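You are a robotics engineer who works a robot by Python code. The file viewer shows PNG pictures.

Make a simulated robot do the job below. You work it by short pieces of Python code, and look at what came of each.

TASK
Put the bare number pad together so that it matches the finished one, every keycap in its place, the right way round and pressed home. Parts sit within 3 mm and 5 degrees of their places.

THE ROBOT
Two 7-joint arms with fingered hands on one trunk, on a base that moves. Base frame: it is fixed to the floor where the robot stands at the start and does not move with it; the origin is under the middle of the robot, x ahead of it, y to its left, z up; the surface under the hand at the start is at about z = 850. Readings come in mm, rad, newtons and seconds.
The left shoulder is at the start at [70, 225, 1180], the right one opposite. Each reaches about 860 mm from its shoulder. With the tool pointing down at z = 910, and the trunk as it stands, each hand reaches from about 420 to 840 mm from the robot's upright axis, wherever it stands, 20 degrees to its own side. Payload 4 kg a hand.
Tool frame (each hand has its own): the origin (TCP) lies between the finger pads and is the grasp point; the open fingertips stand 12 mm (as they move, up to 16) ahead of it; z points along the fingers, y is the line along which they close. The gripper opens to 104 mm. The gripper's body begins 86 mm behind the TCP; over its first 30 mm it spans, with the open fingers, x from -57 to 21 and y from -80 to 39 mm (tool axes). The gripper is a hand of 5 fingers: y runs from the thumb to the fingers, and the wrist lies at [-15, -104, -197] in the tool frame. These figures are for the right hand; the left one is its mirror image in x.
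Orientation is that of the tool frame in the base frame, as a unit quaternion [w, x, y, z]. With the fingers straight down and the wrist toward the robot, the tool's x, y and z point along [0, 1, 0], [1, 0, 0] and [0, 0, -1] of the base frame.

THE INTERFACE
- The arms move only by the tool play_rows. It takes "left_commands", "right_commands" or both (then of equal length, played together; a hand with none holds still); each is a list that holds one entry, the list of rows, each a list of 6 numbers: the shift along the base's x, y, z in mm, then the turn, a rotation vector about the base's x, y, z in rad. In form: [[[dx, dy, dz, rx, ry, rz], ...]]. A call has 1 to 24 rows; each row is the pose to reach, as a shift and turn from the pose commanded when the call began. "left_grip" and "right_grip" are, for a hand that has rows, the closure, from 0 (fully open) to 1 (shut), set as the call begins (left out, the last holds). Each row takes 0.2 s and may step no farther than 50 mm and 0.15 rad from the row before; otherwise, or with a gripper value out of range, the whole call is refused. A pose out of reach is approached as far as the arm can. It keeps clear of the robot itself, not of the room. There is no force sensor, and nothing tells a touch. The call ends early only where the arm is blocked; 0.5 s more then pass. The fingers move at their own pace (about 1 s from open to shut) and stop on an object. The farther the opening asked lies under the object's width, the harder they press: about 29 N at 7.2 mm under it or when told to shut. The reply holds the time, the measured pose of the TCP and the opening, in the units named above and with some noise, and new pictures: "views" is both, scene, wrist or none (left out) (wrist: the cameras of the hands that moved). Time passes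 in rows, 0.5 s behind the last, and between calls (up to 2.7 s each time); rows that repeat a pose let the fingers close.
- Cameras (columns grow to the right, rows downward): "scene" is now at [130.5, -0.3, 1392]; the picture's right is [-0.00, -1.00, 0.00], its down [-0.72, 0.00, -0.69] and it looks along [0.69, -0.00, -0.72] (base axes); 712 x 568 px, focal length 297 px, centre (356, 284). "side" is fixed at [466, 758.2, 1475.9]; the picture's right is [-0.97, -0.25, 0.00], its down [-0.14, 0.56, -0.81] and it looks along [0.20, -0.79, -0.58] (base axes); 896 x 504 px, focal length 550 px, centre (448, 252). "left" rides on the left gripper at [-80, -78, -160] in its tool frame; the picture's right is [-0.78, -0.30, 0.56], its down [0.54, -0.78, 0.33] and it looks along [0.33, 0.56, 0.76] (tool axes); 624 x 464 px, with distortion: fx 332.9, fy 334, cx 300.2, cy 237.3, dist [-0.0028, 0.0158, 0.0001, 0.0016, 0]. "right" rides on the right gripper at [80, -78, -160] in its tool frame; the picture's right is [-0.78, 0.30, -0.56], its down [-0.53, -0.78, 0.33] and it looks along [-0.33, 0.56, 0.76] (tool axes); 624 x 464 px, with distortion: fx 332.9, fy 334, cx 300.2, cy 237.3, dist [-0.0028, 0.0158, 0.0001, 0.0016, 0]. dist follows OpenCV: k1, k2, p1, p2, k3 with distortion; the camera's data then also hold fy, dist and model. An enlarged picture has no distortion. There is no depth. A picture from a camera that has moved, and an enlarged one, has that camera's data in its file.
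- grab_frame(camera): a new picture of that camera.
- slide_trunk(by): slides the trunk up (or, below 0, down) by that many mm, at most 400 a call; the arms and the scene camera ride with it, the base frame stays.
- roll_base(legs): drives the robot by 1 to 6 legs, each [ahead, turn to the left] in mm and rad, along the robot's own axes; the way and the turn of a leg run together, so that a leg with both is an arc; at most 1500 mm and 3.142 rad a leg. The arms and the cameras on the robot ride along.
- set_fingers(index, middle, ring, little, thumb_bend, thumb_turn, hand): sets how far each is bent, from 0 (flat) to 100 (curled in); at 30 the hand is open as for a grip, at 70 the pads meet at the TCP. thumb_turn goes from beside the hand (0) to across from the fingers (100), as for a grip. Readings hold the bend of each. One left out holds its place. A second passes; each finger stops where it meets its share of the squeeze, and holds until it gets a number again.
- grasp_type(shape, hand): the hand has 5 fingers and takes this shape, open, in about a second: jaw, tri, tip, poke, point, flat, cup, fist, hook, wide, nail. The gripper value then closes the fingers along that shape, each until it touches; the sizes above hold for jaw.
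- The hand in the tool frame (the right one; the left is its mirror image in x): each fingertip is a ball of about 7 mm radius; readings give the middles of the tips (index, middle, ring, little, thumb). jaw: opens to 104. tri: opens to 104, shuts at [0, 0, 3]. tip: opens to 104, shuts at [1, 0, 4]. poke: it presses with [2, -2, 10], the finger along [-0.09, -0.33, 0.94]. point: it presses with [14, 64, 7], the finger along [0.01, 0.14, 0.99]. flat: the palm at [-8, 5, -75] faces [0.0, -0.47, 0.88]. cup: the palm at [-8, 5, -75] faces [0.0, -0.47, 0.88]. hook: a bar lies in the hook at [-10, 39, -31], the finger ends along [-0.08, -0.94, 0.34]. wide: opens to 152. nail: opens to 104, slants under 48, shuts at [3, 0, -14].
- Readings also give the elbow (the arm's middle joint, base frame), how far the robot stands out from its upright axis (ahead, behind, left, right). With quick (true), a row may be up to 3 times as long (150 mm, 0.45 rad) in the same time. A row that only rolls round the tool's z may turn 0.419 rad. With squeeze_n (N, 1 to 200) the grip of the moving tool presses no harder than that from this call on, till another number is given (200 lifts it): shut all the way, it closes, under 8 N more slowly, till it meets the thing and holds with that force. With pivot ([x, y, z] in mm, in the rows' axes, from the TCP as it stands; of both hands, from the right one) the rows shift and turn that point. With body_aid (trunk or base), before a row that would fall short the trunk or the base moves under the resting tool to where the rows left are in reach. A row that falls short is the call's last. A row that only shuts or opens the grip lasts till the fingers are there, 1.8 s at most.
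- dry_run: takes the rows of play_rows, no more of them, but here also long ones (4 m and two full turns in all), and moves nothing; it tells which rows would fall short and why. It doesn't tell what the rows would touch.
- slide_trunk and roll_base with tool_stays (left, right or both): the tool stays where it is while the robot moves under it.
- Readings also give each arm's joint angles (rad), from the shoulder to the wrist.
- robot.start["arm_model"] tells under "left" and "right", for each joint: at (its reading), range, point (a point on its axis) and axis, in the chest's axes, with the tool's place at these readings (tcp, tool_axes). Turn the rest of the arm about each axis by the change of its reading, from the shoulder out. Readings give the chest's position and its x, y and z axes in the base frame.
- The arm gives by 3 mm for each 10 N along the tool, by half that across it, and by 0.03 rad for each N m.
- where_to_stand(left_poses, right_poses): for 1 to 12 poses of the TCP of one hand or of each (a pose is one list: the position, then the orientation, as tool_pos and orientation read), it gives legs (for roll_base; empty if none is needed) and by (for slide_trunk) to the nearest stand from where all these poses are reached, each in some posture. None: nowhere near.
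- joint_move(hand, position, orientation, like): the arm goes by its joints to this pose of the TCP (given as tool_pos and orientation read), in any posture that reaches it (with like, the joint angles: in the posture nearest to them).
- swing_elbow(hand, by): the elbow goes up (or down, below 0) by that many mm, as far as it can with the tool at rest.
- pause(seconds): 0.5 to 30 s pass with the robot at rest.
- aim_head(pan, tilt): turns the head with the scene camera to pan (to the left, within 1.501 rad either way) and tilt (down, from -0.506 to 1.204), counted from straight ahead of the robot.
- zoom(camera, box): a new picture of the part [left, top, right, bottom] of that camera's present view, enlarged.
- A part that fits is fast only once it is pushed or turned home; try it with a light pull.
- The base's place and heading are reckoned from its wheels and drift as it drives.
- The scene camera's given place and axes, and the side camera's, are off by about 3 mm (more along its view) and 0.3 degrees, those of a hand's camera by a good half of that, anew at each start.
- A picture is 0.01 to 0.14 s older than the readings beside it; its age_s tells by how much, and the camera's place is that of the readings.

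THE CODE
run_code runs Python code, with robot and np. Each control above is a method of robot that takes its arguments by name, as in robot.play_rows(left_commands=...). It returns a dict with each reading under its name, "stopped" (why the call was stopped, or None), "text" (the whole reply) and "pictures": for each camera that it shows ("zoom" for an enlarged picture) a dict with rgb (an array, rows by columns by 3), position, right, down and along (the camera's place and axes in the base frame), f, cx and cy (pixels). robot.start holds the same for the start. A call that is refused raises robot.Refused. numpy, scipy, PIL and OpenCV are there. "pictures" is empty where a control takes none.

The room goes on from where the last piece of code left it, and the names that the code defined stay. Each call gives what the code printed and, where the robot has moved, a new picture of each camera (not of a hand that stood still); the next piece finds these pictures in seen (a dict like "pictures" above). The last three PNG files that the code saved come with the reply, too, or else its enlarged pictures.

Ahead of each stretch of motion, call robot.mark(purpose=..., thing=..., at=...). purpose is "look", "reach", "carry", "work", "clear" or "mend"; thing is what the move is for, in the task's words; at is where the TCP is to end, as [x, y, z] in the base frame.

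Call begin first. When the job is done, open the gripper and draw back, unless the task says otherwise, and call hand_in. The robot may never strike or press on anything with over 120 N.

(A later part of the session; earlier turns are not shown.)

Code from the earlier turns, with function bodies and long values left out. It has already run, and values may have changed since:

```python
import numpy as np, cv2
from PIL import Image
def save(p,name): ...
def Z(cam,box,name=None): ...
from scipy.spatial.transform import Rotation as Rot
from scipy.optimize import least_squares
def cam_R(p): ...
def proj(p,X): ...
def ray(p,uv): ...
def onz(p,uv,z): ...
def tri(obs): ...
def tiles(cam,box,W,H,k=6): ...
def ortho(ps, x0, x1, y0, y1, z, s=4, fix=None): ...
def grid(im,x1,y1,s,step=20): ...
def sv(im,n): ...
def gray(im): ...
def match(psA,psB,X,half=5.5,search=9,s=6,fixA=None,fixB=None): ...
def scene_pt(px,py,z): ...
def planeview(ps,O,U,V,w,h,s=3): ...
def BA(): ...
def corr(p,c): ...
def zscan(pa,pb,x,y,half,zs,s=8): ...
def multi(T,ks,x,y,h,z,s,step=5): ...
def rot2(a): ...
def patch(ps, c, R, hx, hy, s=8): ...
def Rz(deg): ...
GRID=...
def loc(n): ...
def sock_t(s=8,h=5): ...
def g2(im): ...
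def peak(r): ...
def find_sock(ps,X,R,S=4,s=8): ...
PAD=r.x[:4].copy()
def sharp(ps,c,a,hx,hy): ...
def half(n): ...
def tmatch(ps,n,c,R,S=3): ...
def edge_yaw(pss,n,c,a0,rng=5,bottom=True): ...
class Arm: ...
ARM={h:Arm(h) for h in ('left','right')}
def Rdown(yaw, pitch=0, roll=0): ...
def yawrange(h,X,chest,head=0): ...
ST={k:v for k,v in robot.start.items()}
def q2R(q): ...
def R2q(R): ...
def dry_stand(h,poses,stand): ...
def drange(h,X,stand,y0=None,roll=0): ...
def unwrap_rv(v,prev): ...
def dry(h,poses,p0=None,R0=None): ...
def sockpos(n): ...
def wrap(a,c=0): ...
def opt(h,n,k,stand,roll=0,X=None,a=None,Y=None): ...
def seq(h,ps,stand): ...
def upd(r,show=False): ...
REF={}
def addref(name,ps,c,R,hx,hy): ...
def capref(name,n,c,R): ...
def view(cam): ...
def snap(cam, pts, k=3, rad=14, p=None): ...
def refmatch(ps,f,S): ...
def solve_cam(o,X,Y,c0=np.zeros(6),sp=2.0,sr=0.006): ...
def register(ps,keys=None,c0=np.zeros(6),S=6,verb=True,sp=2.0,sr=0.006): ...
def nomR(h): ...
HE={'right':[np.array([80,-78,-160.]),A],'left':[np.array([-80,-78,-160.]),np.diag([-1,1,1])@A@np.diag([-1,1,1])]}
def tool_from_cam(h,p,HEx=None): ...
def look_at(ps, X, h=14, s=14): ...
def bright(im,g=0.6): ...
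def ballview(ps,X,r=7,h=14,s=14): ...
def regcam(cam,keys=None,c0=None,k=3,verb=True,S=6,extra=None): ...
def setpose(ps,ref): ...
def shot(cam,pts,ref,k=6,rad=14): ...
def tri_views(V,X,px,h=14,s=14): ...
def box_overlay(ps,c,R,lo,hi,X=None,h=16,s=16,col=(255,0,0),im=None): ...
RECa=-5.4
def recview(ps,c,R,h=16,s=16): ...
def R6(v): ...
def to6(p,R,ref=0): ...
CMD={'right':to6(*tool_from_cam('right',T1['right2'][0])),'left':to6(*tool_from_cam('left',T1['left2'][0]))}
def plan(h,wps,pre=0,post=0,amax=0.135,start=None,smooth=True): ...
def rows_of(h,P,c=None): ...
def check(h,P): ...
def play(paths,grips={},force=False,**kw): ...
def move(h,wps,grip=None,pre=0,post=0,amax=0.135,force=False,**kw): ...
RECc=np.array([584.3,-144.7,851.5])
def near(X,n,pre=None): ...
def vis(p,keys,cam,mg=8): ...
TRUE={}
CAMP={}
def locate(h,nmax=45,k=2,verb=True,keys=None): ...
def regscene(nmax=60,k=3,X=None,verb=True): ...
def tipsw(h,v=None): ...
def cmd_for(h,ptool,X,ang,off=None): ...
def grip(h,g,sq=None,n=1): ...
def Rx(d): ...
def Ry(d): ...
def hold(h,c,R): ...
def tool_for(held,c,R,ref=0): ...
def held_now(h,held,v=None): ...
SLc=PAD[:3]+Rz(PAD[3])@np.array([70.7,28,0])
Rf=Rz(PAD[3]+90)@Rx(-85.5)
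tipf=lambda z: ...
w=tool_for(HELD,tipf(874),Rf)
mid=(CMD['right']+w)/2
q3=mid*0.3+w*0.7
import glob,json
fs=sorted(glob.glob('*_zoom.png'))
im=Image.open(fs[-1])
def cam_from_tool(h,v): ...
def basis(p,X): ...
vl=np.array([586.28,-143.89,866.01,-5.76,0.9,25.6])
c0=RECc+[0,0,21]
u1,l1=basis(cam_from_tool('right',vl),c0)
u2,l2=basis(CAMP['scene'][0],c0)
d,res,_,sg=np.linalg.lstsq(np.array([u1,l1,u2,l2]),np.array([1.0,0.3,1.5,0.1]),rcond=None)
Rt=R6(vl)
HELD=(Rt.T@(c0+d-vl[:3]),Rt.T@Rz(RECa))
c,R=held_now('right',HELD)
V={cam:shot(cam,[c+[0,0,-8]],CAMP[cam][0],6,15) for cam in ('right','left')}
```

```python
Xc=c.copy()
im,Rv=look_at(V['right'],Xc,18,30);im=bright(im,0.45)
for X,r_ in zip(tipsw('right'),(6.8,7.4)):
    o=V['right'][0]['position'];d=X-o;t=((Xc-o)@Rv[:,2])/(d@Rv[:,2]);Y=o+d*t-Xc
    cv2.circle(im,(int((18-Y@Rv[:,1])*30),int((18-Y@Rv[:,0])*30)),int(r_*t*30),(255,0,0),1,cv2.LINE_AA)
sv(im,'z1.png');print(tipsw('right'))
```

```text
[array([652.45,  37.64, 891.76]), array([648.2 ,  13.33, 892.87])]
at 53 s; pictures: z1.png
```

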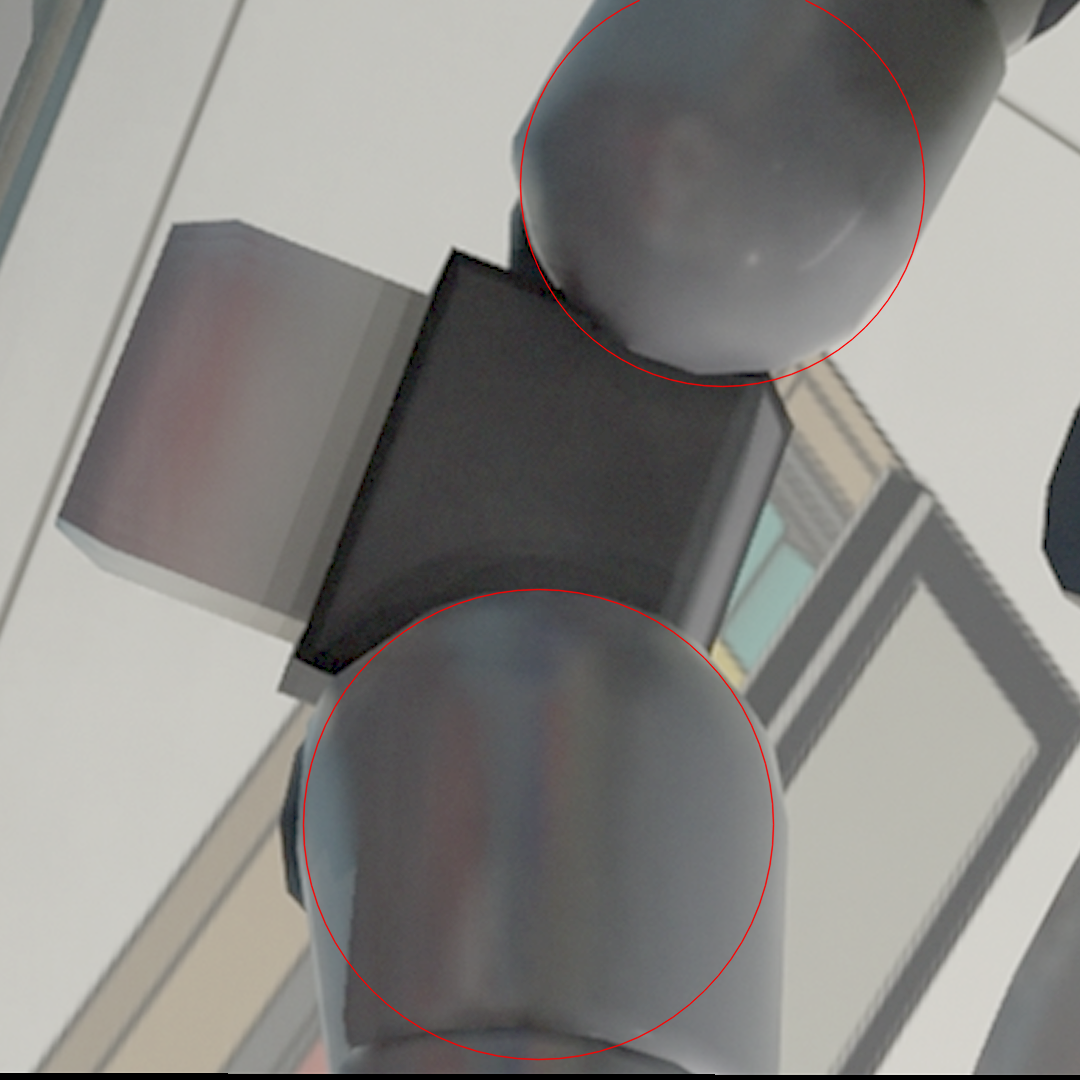

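```python
def pv(ps,Xc,P,h,s):
    _,Rv=look_at(ps,Xc,1,1);o=ps[0]['position'];d=P-o;t=((Xc-o)@Rv[:,2])/(d@Rv[:,2]);Y=o+d*t[:,None]-Xc
    return np.stack([(h-Y@Rv[:,1])*s-.5,(h-Y@Rv[:,0])*s-.5],1)
M=np.array([[7.5,6,3.5],[-7.5,6,3.5],[-7.5,6,-3.5],[7.5,-4.5,3.5],[6,13,2.25],[-6,13,-2.25],[5.2,15,1.45],[-5.2,15,1.45]])
U_=np.array([[454,249],[296,657],[278,690],[768,373],[239,220],[103,570],[172,226],[57,520]],float)
wt=np.array([1,1,1,.5,.5,.5,.3,.3])[:,None]/3
c_,R_=held_now('right',HELD);tp=tipsw('right');_,Rv=look_at(V['right'],Xc,1,1);o=V['right'][0]['position']
def pvf(P):
    d=P-o;t=((Xc-o)@Rv[:,2])/(d@Rv[:,2]);Y=o+d*t[:,None]-Xc;return np.stack([(18-Y@Rv[:,1])*30-.5,(18-Y@Rv[:,0])*30-.5],1)
def dist(x):
    R=R_@Rot.from_rotvec(x[3:]).as_matrix();c=c_+x[:3];q=[R.T@(t-c) for t in tp]
    return [np.hypot(abs(t[0])-7.5,max(t[2]-3.5,0)) for t in q],q
for gi in (0.3,1.0):
    def f(x):
        R=R_@Rot.from_rotvec(x[3:]).as_matrix();c=c_+x[:3];d,q=dist(x)
        return np.concatenate([((pvf(M@R.T+c)-U_)*wt).ravel(),[(d[0]-(6.8-gi))/.4,(d[1]-(7.4-gi))/.4],x[:3]/3,x[3:]/0.2])
    s_=least_squares(f,np.zeros(6));x=s_.x;R=R_@Rot.from_rotvec(x[3:]).as_matrix();c=c_+x[:3]
    print(gi,x[:3],np.degrees(x[3:]),dist(x),'tip',c+R@[0,15,0],'\n',R,np.abs(s_.fun).max())
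print(dist(np.zeros(6)))
```

```text
0.3 [ 1.05  0.3  -0.26] [  2.51 -12.54  -1.7 ] ([np.float64(5.602792013772021), np.float64(7.008653348564026)], [array([13.1 , -1.44,  2.81]), array([-10.55,  -2.9 ,   9.81])]) tip [654.65  25.52 874.49] 
 [[-0.11 -0.12 -0.99]
 [ 0.99  0.04 -0.11]
 [ 0.05 -0.99  0.11]] 2.7491601501773175
1.0 [ 0.62  0.17 -0.22] [  2.39 -12.19  -1.68] ([np.float64(5.669616161043701), np.float64(6.536897615361901)], [array([13.17, -1.46,  2.44]), array([-10.52,  -2.92,   9.3 ])]) tip [654.25  25.38 874.53] 
 [[-0.1  -0.12 -0.99]
 [ 0.99  0.04 -0.1 ]
 [ 0.05 -0.99  0.11]] 2.5956116361414083
([np.float64(5.142120186540713), np.float64(5.284035102816282)], [array([12.55, -1.82,  4.48]), array([-12.09,  -2.74,   6.12])])
at 53 s; pictures: none, as the robot has not moved
```

```python
x=np.array([0.85,0.24,-0.24,*np.radians([2.45,-12.35,-1.7])]);R=R_@Rot.from_rotvec(x[3:]).as_matrix();c=c_+x[:3]
HELD=hold('right',c,R)
Rf=Rz(PAD[3]+90)@Rx(-87)
tipf=lambda z:np.array([*SLc[:2],z])-Rf@np.array([0,15,0])
w=tool_for(HELD,tipf(867.3),Rf);off=TRUE['right']-CMD['right'];print(w,cam_from_tool('right',tool_for(HELD,tipf(859),Rf))['position'])
print(check('right',plan('right',[(w-off,3),(tool_for(HELD,tipf(858),Rf)-off,3)])))
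r=move('right',[(w-off+[0,0,3,0,0,0],4),(w-off,3)],amax=0.08)
locate('right');c,R=held_now('right',HELD);print(c+R@[0,15,0],SLc)
V={cam:shot(cam,[c+[0,0,-8]],CAMP[cam][0],6,15) for cam in ('right','side')}
im=recview(V['right'],c,R,22,20);im=box_overlay(V['right'],SLc,Rz(PAD[3]),[-2.7,-6.5,0],[2.7,6.5,0],X=c,h=22,s=20,im=im,col=(255,255,0))
sv(np.hstack([im,recview(V['side'],c,R,22,20)]),'z1.png')
```

```text
[663.73  25.26 881.91  72.52  -1.7  -64.06] [468.32   6.08 874.81]
DRY 7 [0, 1, 2, 3, 4, 5, 6] right hand would fall short: row 3, 4, 5, 6, 7 (row 3: joint 5, 7 at its end (1 is at the shoulder); short by 4.0 mm and 0.07 rad; another posture of the arm reaches the last pose; with body_aid the robot looks for a place from which the rows are in reach)
False
DRY 4 [0, 1, 2, 3] right hand would fall short: row 3, 4 (row 3: joint 5, 7 at its end (1 is at the shoulder); short by 3.0 mm and 0.07 rad; another posture of the arm reaches the last pose; with body_aid the robot looks for a place from which the rows are in reach)
Traceback (most recent call last):
  File "code39", line 8, in <module>
    r=move('right',[(w-off+[0,0,3,0,0,0],4),(w-off,3)],amax=0.08)
  File "code25", line 50, in move
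    return play({h:plan(h,wps,pre,post,amax)},{} if grip is None else {h:grip},force,**kw)
  File "code25", line 38, in play
    if not check(h,P): raise RuntimeError('not in reach')
                       ^^^^^^^^^^^^^^^^^^^^^^^^^^^^^^^^^^
RuntimeError: not in reach
at 53 s; pictures: scene, side
```

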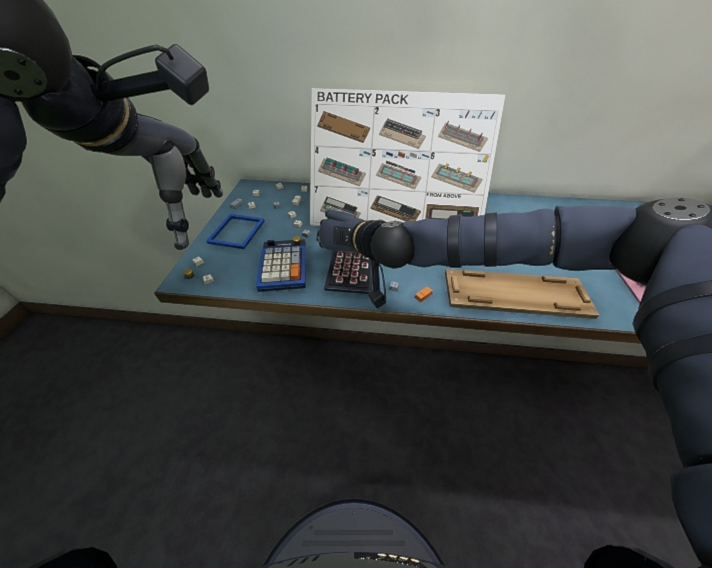

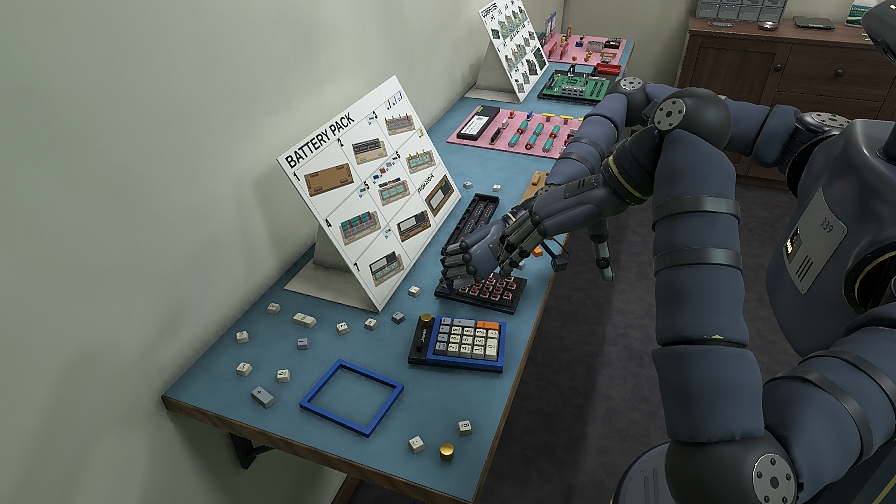

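```python
print(ST['right_joint angles'],ST['right_elbow'])
def okq(h,P):
    r=robot.dry_run(**{h+'_commands':[rows_of(h,P)]});return 'would fall short' not in r['text']
for dy in (0,3,6):
    for tl in (-86,-84.5,-83,-81):
        Rf=Rz(PAD[3]+90+dy)@Rx(tl)
        a_=tool_for(HELD,tipf(867.3),Rf)-off;b_=tool_for(HELD,tipf(858),Rf)-off
        print(dy,tl,a_[3:],okq('right',plan('right',[(a_,3),(b_,3)],amax=0.08)))
# own model: which elbow place would reach the ideal pose
A_=ARM['right'];Rf=Rz(PAD[3]+90)@Rx(-87);w=tool_for(HELD,tipf(860),Rf);ch=np.array(ST['chest position'])
q,ok=A_.ik(w[:3]-ch,R6(w),np.array(ST['right_joint angles']),200,0.02,0.1);print(q,ok,A_.fk(q)[2][3]+ch)
```

```text
[1.635, 0.408, -1.901, 1.676, -2.84, 0.593, -2.847] [378.3, -341.8, 1093.4]
0 -86 [ 72.74  -1.76 -62.91] False
0 -84.5 [ 72.79  -2.05 -61.43] True
0 -83 [ 72.85  -2.34 -59.96] True
0 -81 [ 72.94  -2.73 -58.  ] True
3 -86 [ 75.74  -1.76 -62.91] False
3 -84.5 [ 75.79  -2.05 -61.43] True
3 -83 [ 75.85  -2.34 -59.96] True
3 -81 [ 75.94  -2.73 -58.  ] True
6 -86 [ 78.74  -1.76 -62.91] False
6 -84.5 [ 78.79  -2.05 -61.43] True
6 -83 [ 78.85  -2.34 -59.96] True
6 -81 [ 78.94  -2.73 -58.  ] True
[ 2.01  0.07 -2.45  1.66 -2.84  0.79 -2.17] False [ 376.72 -234.12 1206.2 ]
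at 53 s; pictures: scene, side
```

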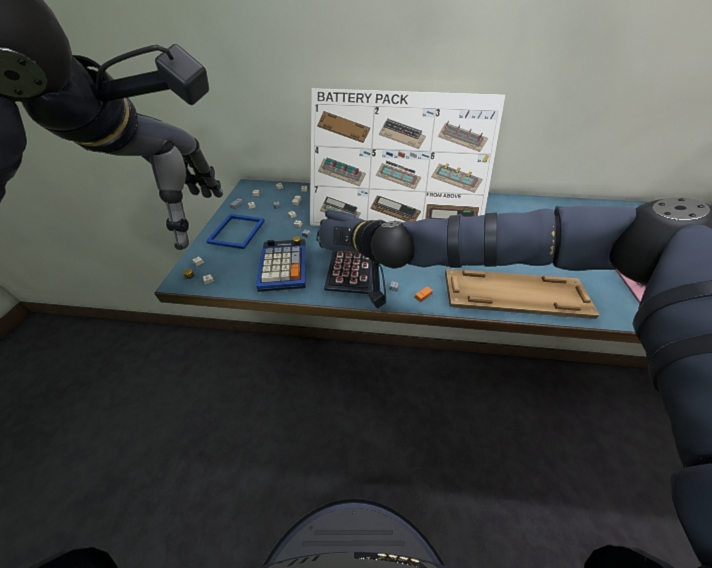

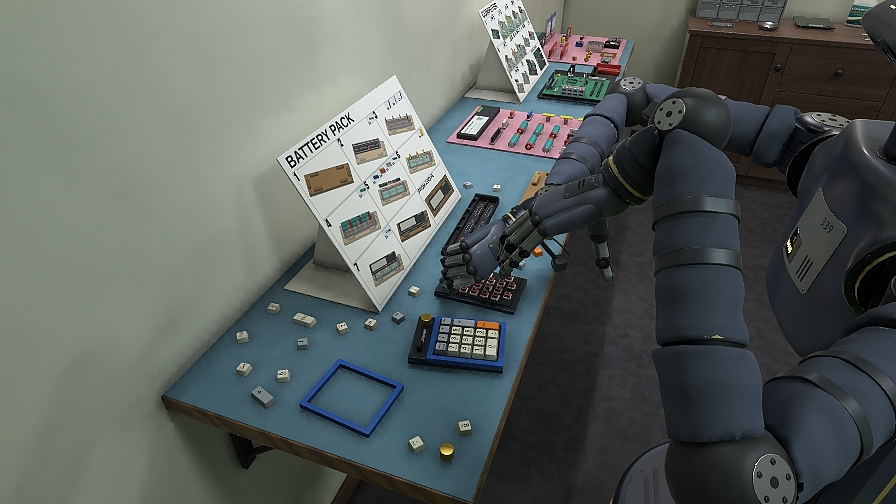

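```python
Rf=Rz(PAD[3]+90)@Rx(-83.5)
w=tool_for(HELD,tipf(867.3),Rf)
r=move('right',[(w-off+[0,0,3,0,0,0],4),(w-off,3)],amax=0.08)
locate('right');c,R=held_now('right',HELD);print(c+R@[0,15,0],SLc)
V={cam:shot(cam,[c+[0,0,-8]],CAMP[cam][0],6,15) for cam in ('right','side')}
im=recview(V['right'],c,R,22,20);im=box_overlay(V['right'],SLc,Rz(PAD[3]),[-2.7,-6.5,0],[2.7,6.5,0],X=c,h=22,s=20,im=im,col=(255,255,0))
sv(np.hstack([im,recview(V['side'],c,R,22,20)]),'z1.png')
```

```text
right n 4 cmd [664.7   26.66 880.26  72.83  -2.25 -60.45] read-cmd [ 0.4  -2.06  1.84  0.07  0.07  0.05] w 8.7 tips [3.6, 10.8, -12.6] [3.5, -13.8, -14.9] chest z 1080.8
reg n=5 in=5 med=0.06 [-1.72  2.05  0.13] [-0.22 -0.13 -0.07] out: []
right true [665.33  24.94 880.89  72.98  -2.32 -60.53] true-cmd [ 0.63 -1.72  0.63  0.15 -0.07 -0.07]
[655.77  25.99 866.86] [655.07  26.26 865.1 ]
at 54 s; pictures: scene, right, side, z1.png
```

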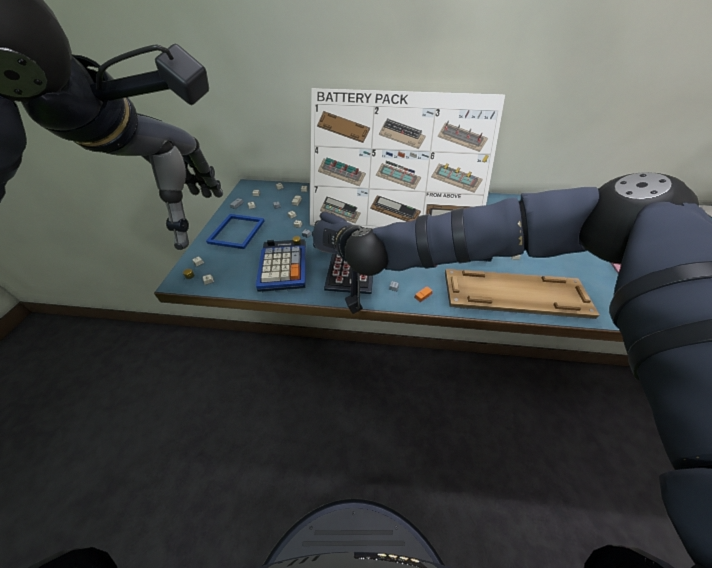

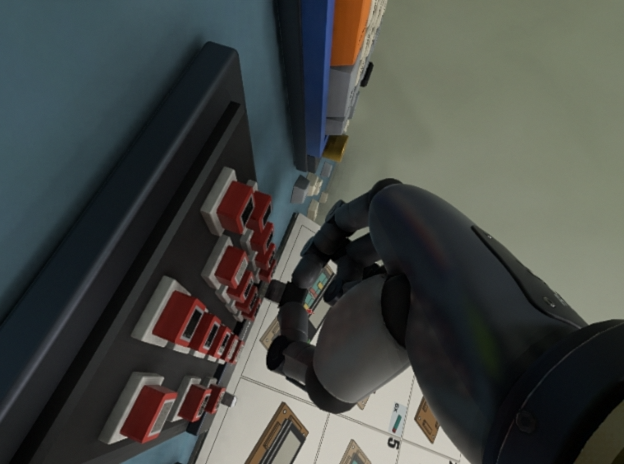

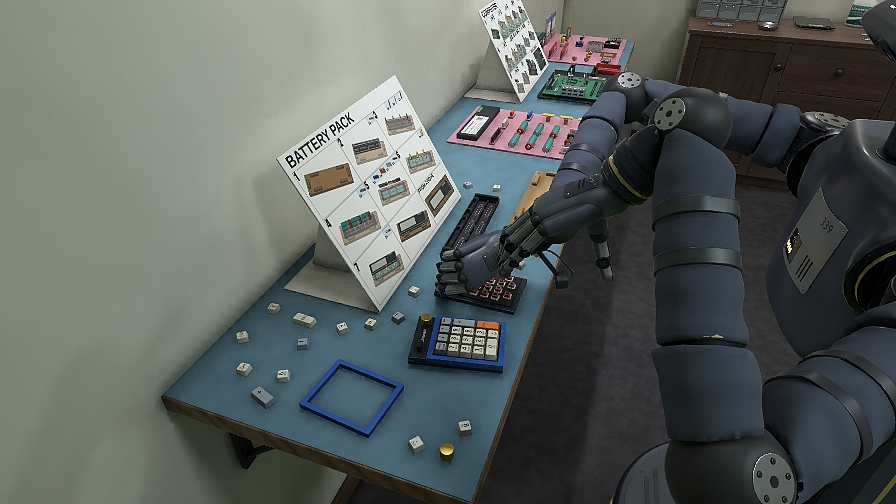

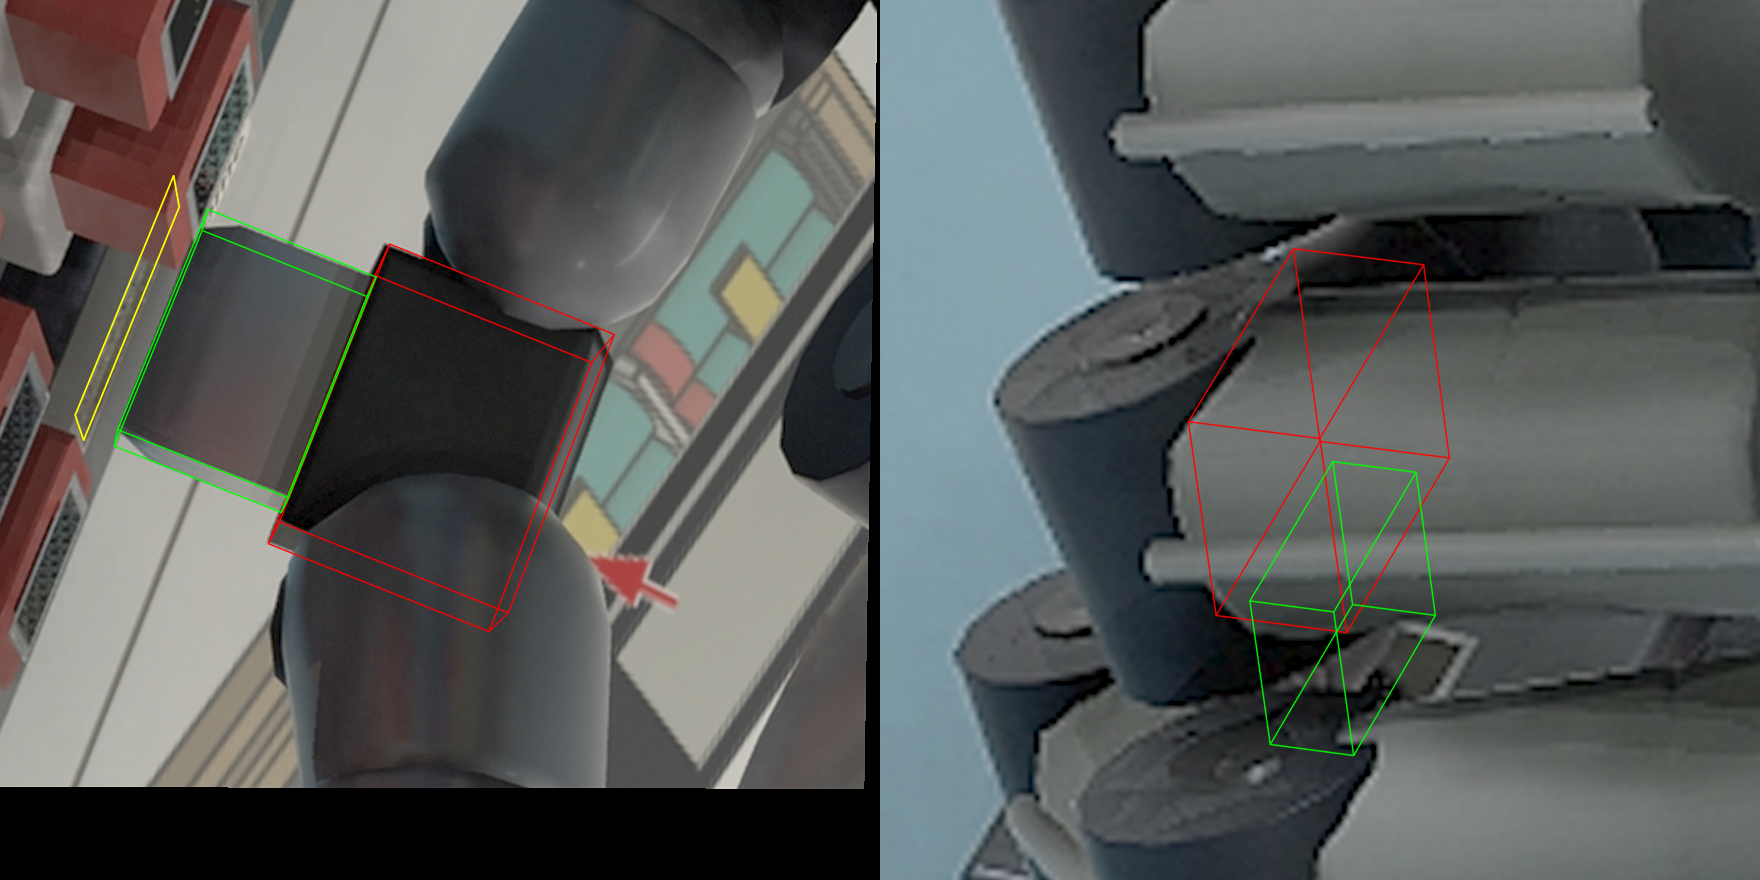

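```python
def lines(im,ps,Xc,P,E,h,s,col):
    uv=pv(ps,Xc,P,h,s)
    for i,j in E: cv2.line(im,tuple((uv[i]*16).astype(int)),tuple((uv[j]*16).astype(int)),col,1,cv2.LINE_AA,4)
ring=lambda a,b,y:[[a,y,b],[-a,y,b],[-a,y,-b],[a,y,-b]]
PM=np.array(ring(6,2.25,6)+ring(6,2.25,13)+ring(5.2,1.45,15));E=[(i+k,(i+1)%4+k) for i in range(4) for k in(4,8)]+[(i+k,i+k+4) for i in range(4) for k in(0,4)]
Xc=SLc+[0,0,2];im0=bright(look_at(V['side'],Xc,9,40)[0],0.5);im=im0.copy()
lines(im,V['side'],Xc,PM@R.T+c,E,9,40,(0,255,0))
lines(im,V['side'],Xc,np.array([[2.7,6.5,0],[-2.7,6.5,0],[-2.7,-6.5,0],[2.7,-6.5,0]])@Rz(PAD[3]).T+SLc,[(0,1),(1,2),(2,3),(3,0)],9,40,(255,255,0))
sv(np.hstack([im0,im]),'z1.png')
```

```text
at 54 s; pictures: z1.png
```

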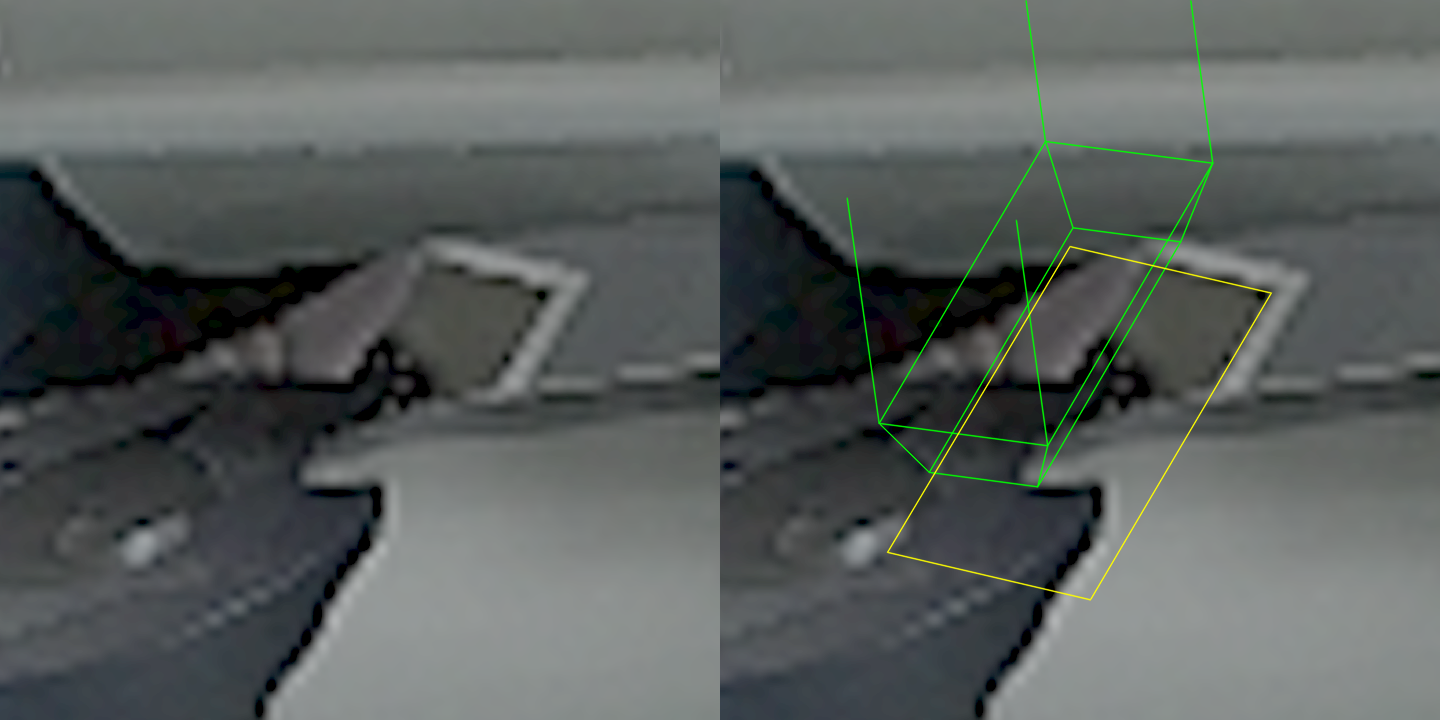

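```python
s=CMD['right'].copy()
r=move('right',[(s+[-1.3,0.35,-0.3,0,0,0],2),(s+[-1.35,0.35,-1.5,0,0,0],1.3),(s+[-1.7,0.4,-8.3,0,0,0],1.8)])
locate('right');c,R=held_now('right',HELD);print(c+R@[0,15,0],SLc,ST['chest axes'][0])
V={cam:shot(cam,[c+[0,0,-4]],CAMP[cam][0],6,15) for cam in ('right','side')}
im=recview(V['right'],c,R,22,20);im=box_overlay(V['right'],SLc,Rz(PAD[3]),[-2.7,-6.5,0],[2.7,6.5,0],X=c,h=22,s=20,im=im,col=(255,255,0))
sv(np.hstack([im,recview(V['side'],c,R,22,20)]),'z1.png')
```

```text
right n 6 cmd [663.    27.06 871.96  72.83  -2.25 -60.45] read-cmd [ 0.4  -1.96  3.64  0.33  0.07 -0.05] w 8.4 tips [2.6, 10.7, -13.7] [1.9, -14.1, -14.6] chest z 1080.9
reg n=4 in=4 med=0.04 [-1.09 -0.59  0.52] [-0.02 -0.09  0.16] out: []
right true [662.47  25.48 875.21  73.25  -2.07 -60.5 ] true-cmd [-0.53 -1.57  3.26  0.42  0.17 -0.05]
[652.92  26.55 861.18] [655.07  26.26 865.1 ] [1.0, 0.0001, 0.0002]
at 56 s; pictures: scene, right, side, z1.png
```

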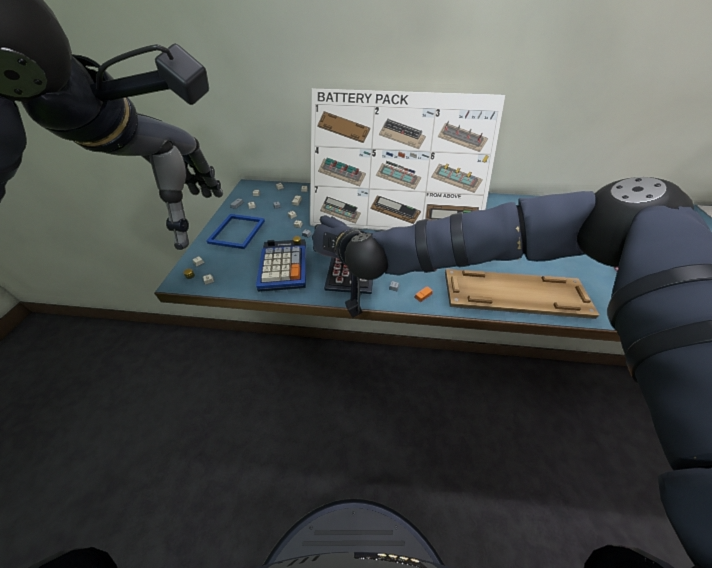

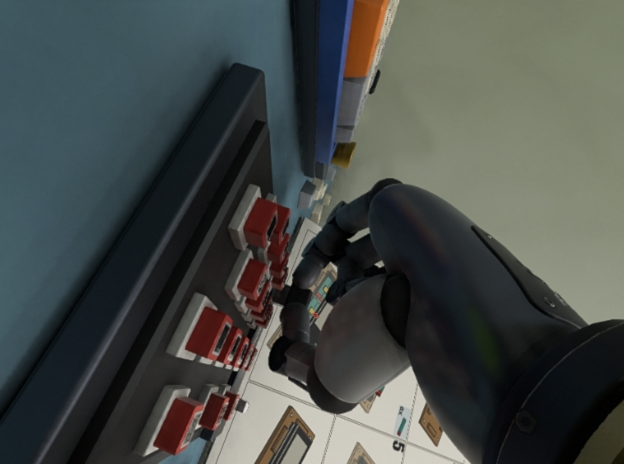

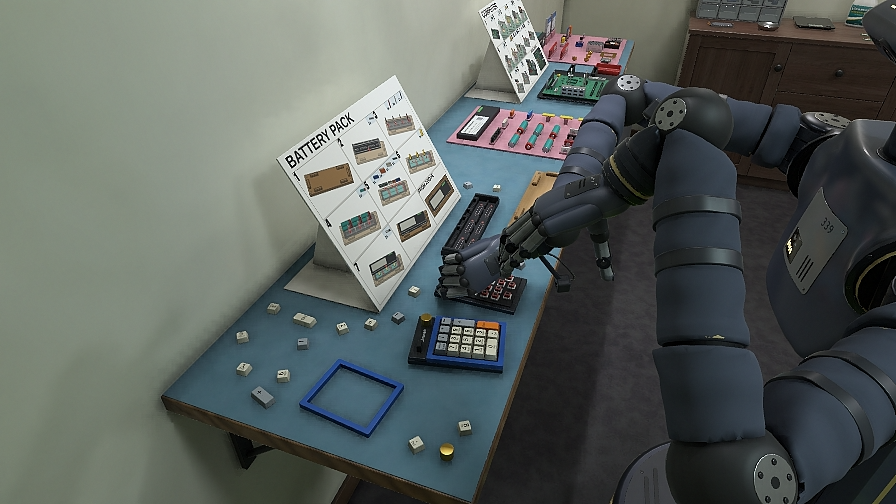

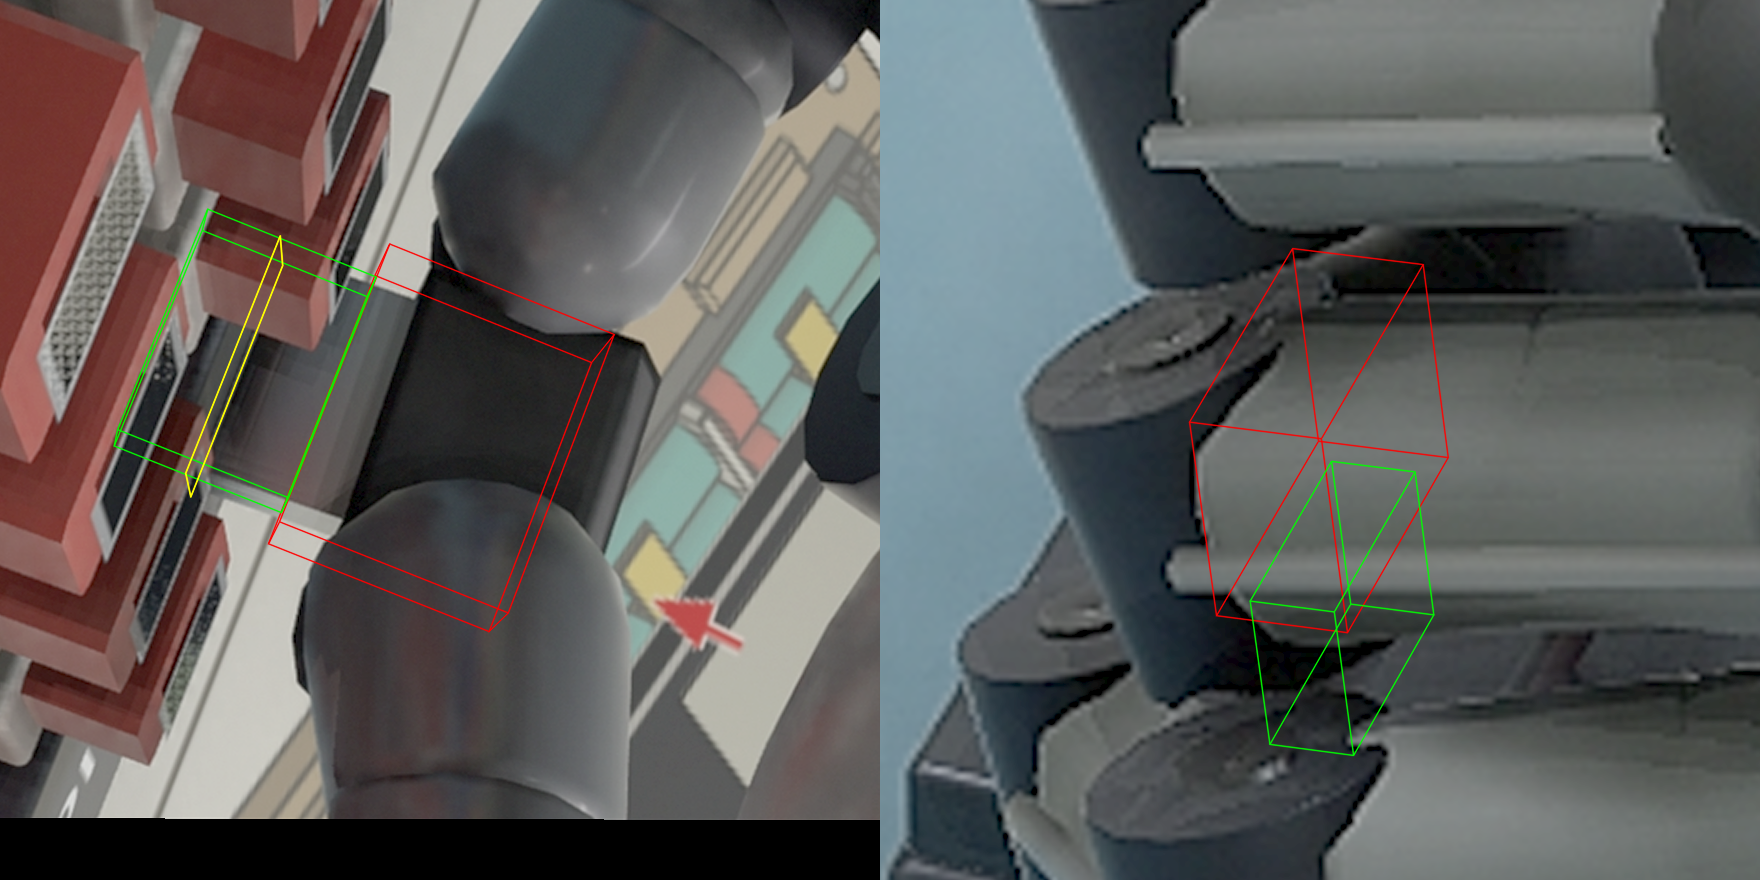

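```python
Xc=c.copy();Vr=shot('right',[c+[0,0,-6]],CAMP['right'][0],6,15)+shot('right',[c+[0,0,-6]],CAMP['right'][0],3,15)
im0=bright(look_at(Vr[:1],Xc,20,30)[0],0.42)
sv(im0,'z1.png')
p=shot('right',[sockpos('2')],CAMP['right'][0],2,15)[0];im=cv2.resize(bright(p['rgb']),None,fx=2,fy=2,interpolation=cv2.INTER_CUBIC)
for n in GRID:
    P=np.array([[3.7,3.7,0],[-3.7,3.7,0],[-3.7,-3.7,0],[3.7,-3.7,0]])@Rz(PAD[3]).T+sockpos(n)
    cv2.polylines(im,[((proj(p,P)*2+.5)*16).astype(np.int32)],True,(0,255,0),1,cv2.LINE_AA,4)
sv(im,'z2.png');print(tipsw('right'))
```

```text
[array([652.96,  39.68, 879.31]), array([645.41,  16.11, 881.26])]
at 56 s; pictures: z1.png, z2.png
```

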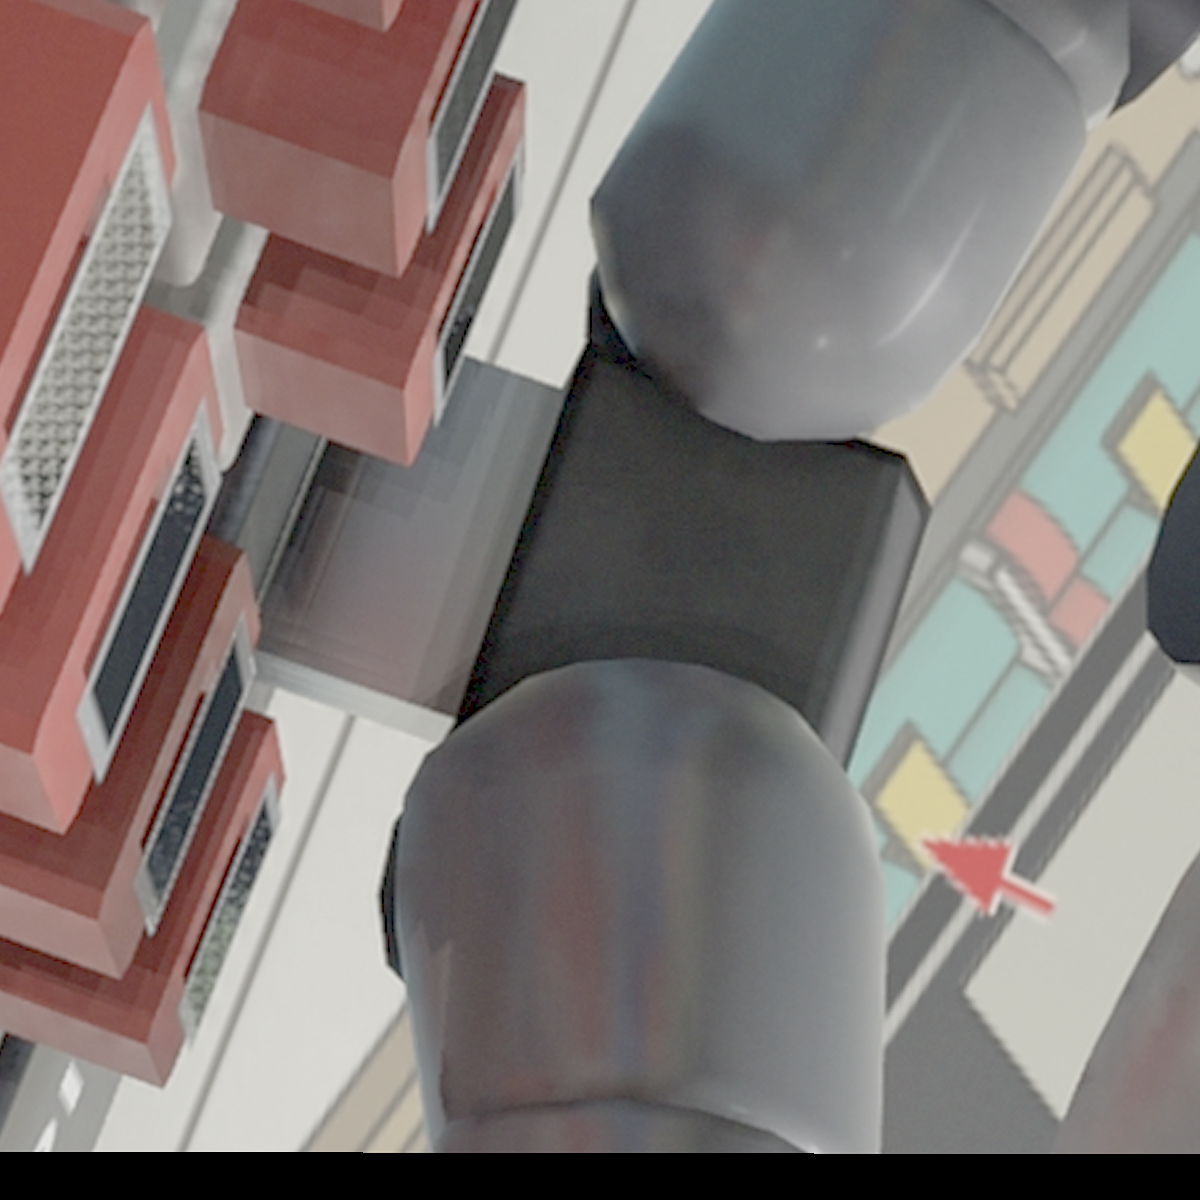

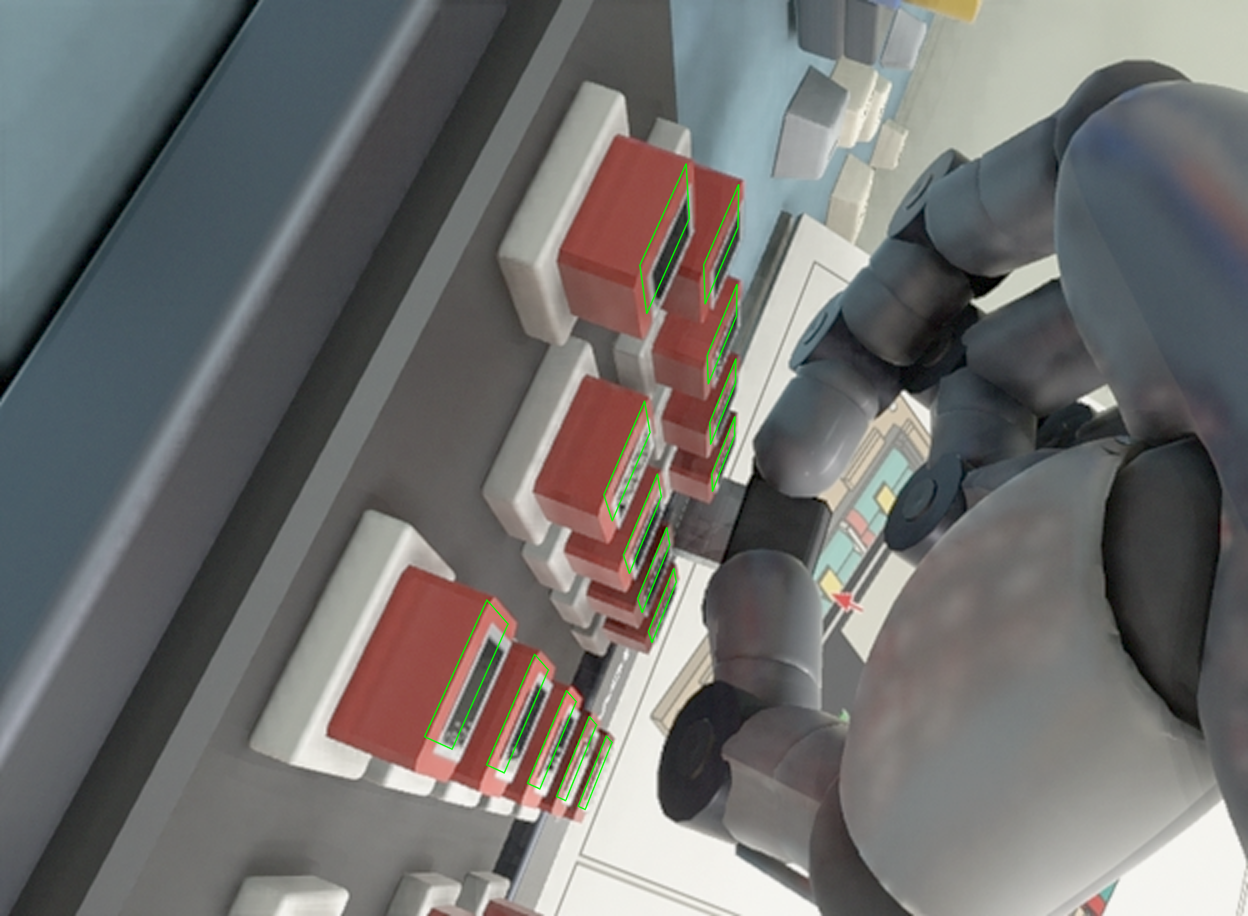

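```python
def unview(ps,Xc,uv,h,s):
    _,Rv=look_at(ps,Xc,1,1);uv=np.atleast_2d(np.array(uv,float));return Xc+np.outer(h-(uv[:,1]+.5)/s,Rv[:,0])+np.outer(h-(uv[:,0]+.5)/s,Rv[:,1])
def rc(n,a,b): return sockpos(n)+Rz(PAD[3])@np.array([3.7*a,3.7*b,0])
L=[('2',1,-1,25,570),('5',1,-1,100,780),('8',1,-1,152,933),('/',1,-1,190,1046),('7',1,-1,430,232),('N',1,-1,438,421),('2',-1,1,150,103),('5',-1,1,202,402),('2',1,1,170,222),('5',1,1,220,465),('2',-1,-1,3,470),('5',-1,-1,78,712)]
X=[rc(*l[:3]) for l in L];Y=list(unview(Vr[:1],Xc,[l[3:] for l in L],20,30));o=Vr[0]['position']
for n,a,b,u,v in (('.',1,-1,458,759),('.',-1,1,495,622),('0',1,-1,655,322)):
    X.append(rc(n,a,b));Y.append(o+100*ray(p,[(u-.5)/2,(v-.5)/2]))
for k in REF:
    if k[0]=='P':
        y,sc=refmatch(CAMP['right'],REF[k],3)
        if sc>0.8: X.append(REF[k]['c']);Y.append(y)
cc,res=solve_cam(o,np.array(X),np.array(Y));print(cc[:3],np.degrees(cc[3:]),res)
Vq=[corr(q,cc) for q in Vr];pt,Rt=tool_from_cam('right',Vq[0]);TRUE['right']=to6(pt,Rt,70);print(TRUE['right'],TRUE['right']-CMD['right'],tipsw('right'))
def fit_rec(M,Y,o,c_,R_,tp,extra=None):
    D=Y-o;D/=np.linalg.norm(D,axis=1)[:,None]
    def f(x):
        R=R_@Rot.from_rotvec(x[3:]).as_matrix();c=c_+x[:3];q=[R.T@(t-c) for t in tp];d=[np.hypot(abs(t[0])-7.5,max(t[2]-3.5,0)) for t in q]
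        return np.concatenate([(np.cross(D,M@R.T+c-o)/0.12).ravel(),[(d[0]-5.7)/.5,(d[1]-6.7)/.5],x[:3]/3,x[3:]/0.15])
    s_=least_squares(f,np.zeros(6),loss='soft_l1');x=s_.x;return c_+x[:3],R_@Rot.from_rotvec(x[3:]).as_matrix(),s_.fun
M2=np.array([[7.5,6,3.5],[7.5,-4.5,3.5],[6,-6,2],[-6,13,2.25],[-6,6.3,2.25],[-6,6.3,-2.25],[6,6.3,2.25]])
Y2=unview(Vr[:1],Xc,[(590,342),(907,457),(930,512),(262,650),(458,716),(440,742),(562,390)],20,30)
Y2=o+cc[:3]+Rot.from_rotvec(cc[3:]).apply(Y2-o)
c_,R_=held_now('right',HELD);c2,R2,fun=fit_rec(M2,Y2,o+cc[:3],c_,R_,tipsw('right'));print(c2,c2+R2@[0,15,0],'\n',R2,np.abs(fun).max())
```

```text
[ 0.07  0.68 -1.05] [-0.08 -0.18 -0.14] [0.07 0.02 0.04 0.13 0.03 0.21 0.6  0.67 0.47 0.17 0.15 0.11 0.24 0.43 0.07 0.08 0.19 0.04 0.04]
[662.63  25.69 874.74  73.11  -2.1  -60.69] [-0.37 -1.37  2.78  0.28  0.14 -0.24] [array([653.14,  39.92, 878.78]), array([645.52,  16.37, 880.74])]
[655.44  26.59 878.57] [653.84  26.37 863.65] 
 [[ 0.1  -0.11 -0.99]
 [ 0.99 -0.01  0.1 ]
 [-0.03 -0.99  0.1 ]] 2.898034800543518
at 56 s; pictures: none, as the robot has not moved
```

```python
s=CMD['right'].copy()
r=move('right',[(s+[1.3,-0.2,1.5,0,0,0],1.2),(s+[1.3,-0.2,-3,0,0,0],1.5)])
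locate('right');c,R=held_now('right',HELD);print(c+R@[0,15,0],SLc,ST['chest axes'][0])
Xc=c.copy();Vr=shot('right',[c+[0,0,-4]],CAMP['right'][0],6,15)
sv(bright(look_at(Vr[:1],Xc,20,24)[0],0.42),'z1.png')
```

```text
right n 5 cmd [664.3   26.86 868.96  72.83  -2.25 -60.45] read-cmd [-0.1  -0.86  3.94  0.33  0.07 -0.05] w 8.3 tips [4.4, 11.6, -12.9] [3.3, -13.9, -15.3] chest z 1080.9
reg n=3 in=3 med=0.06 [-1.24  1.53 -0.27] [ 0.02 -0.01 -0.04] out: []
right true [663.7   25.52 871.46  73.03  -2.12 -60.5 ] true-cmd [-0.6  -1.34  2.51  0.2   0.12 -0.05]
[654.15  26.62 857.43] [655.07  26.26 865.1 ] [1.0, 0.0, 0.0004]
at 57 s; pictures: scene, right, side, z1.png
```

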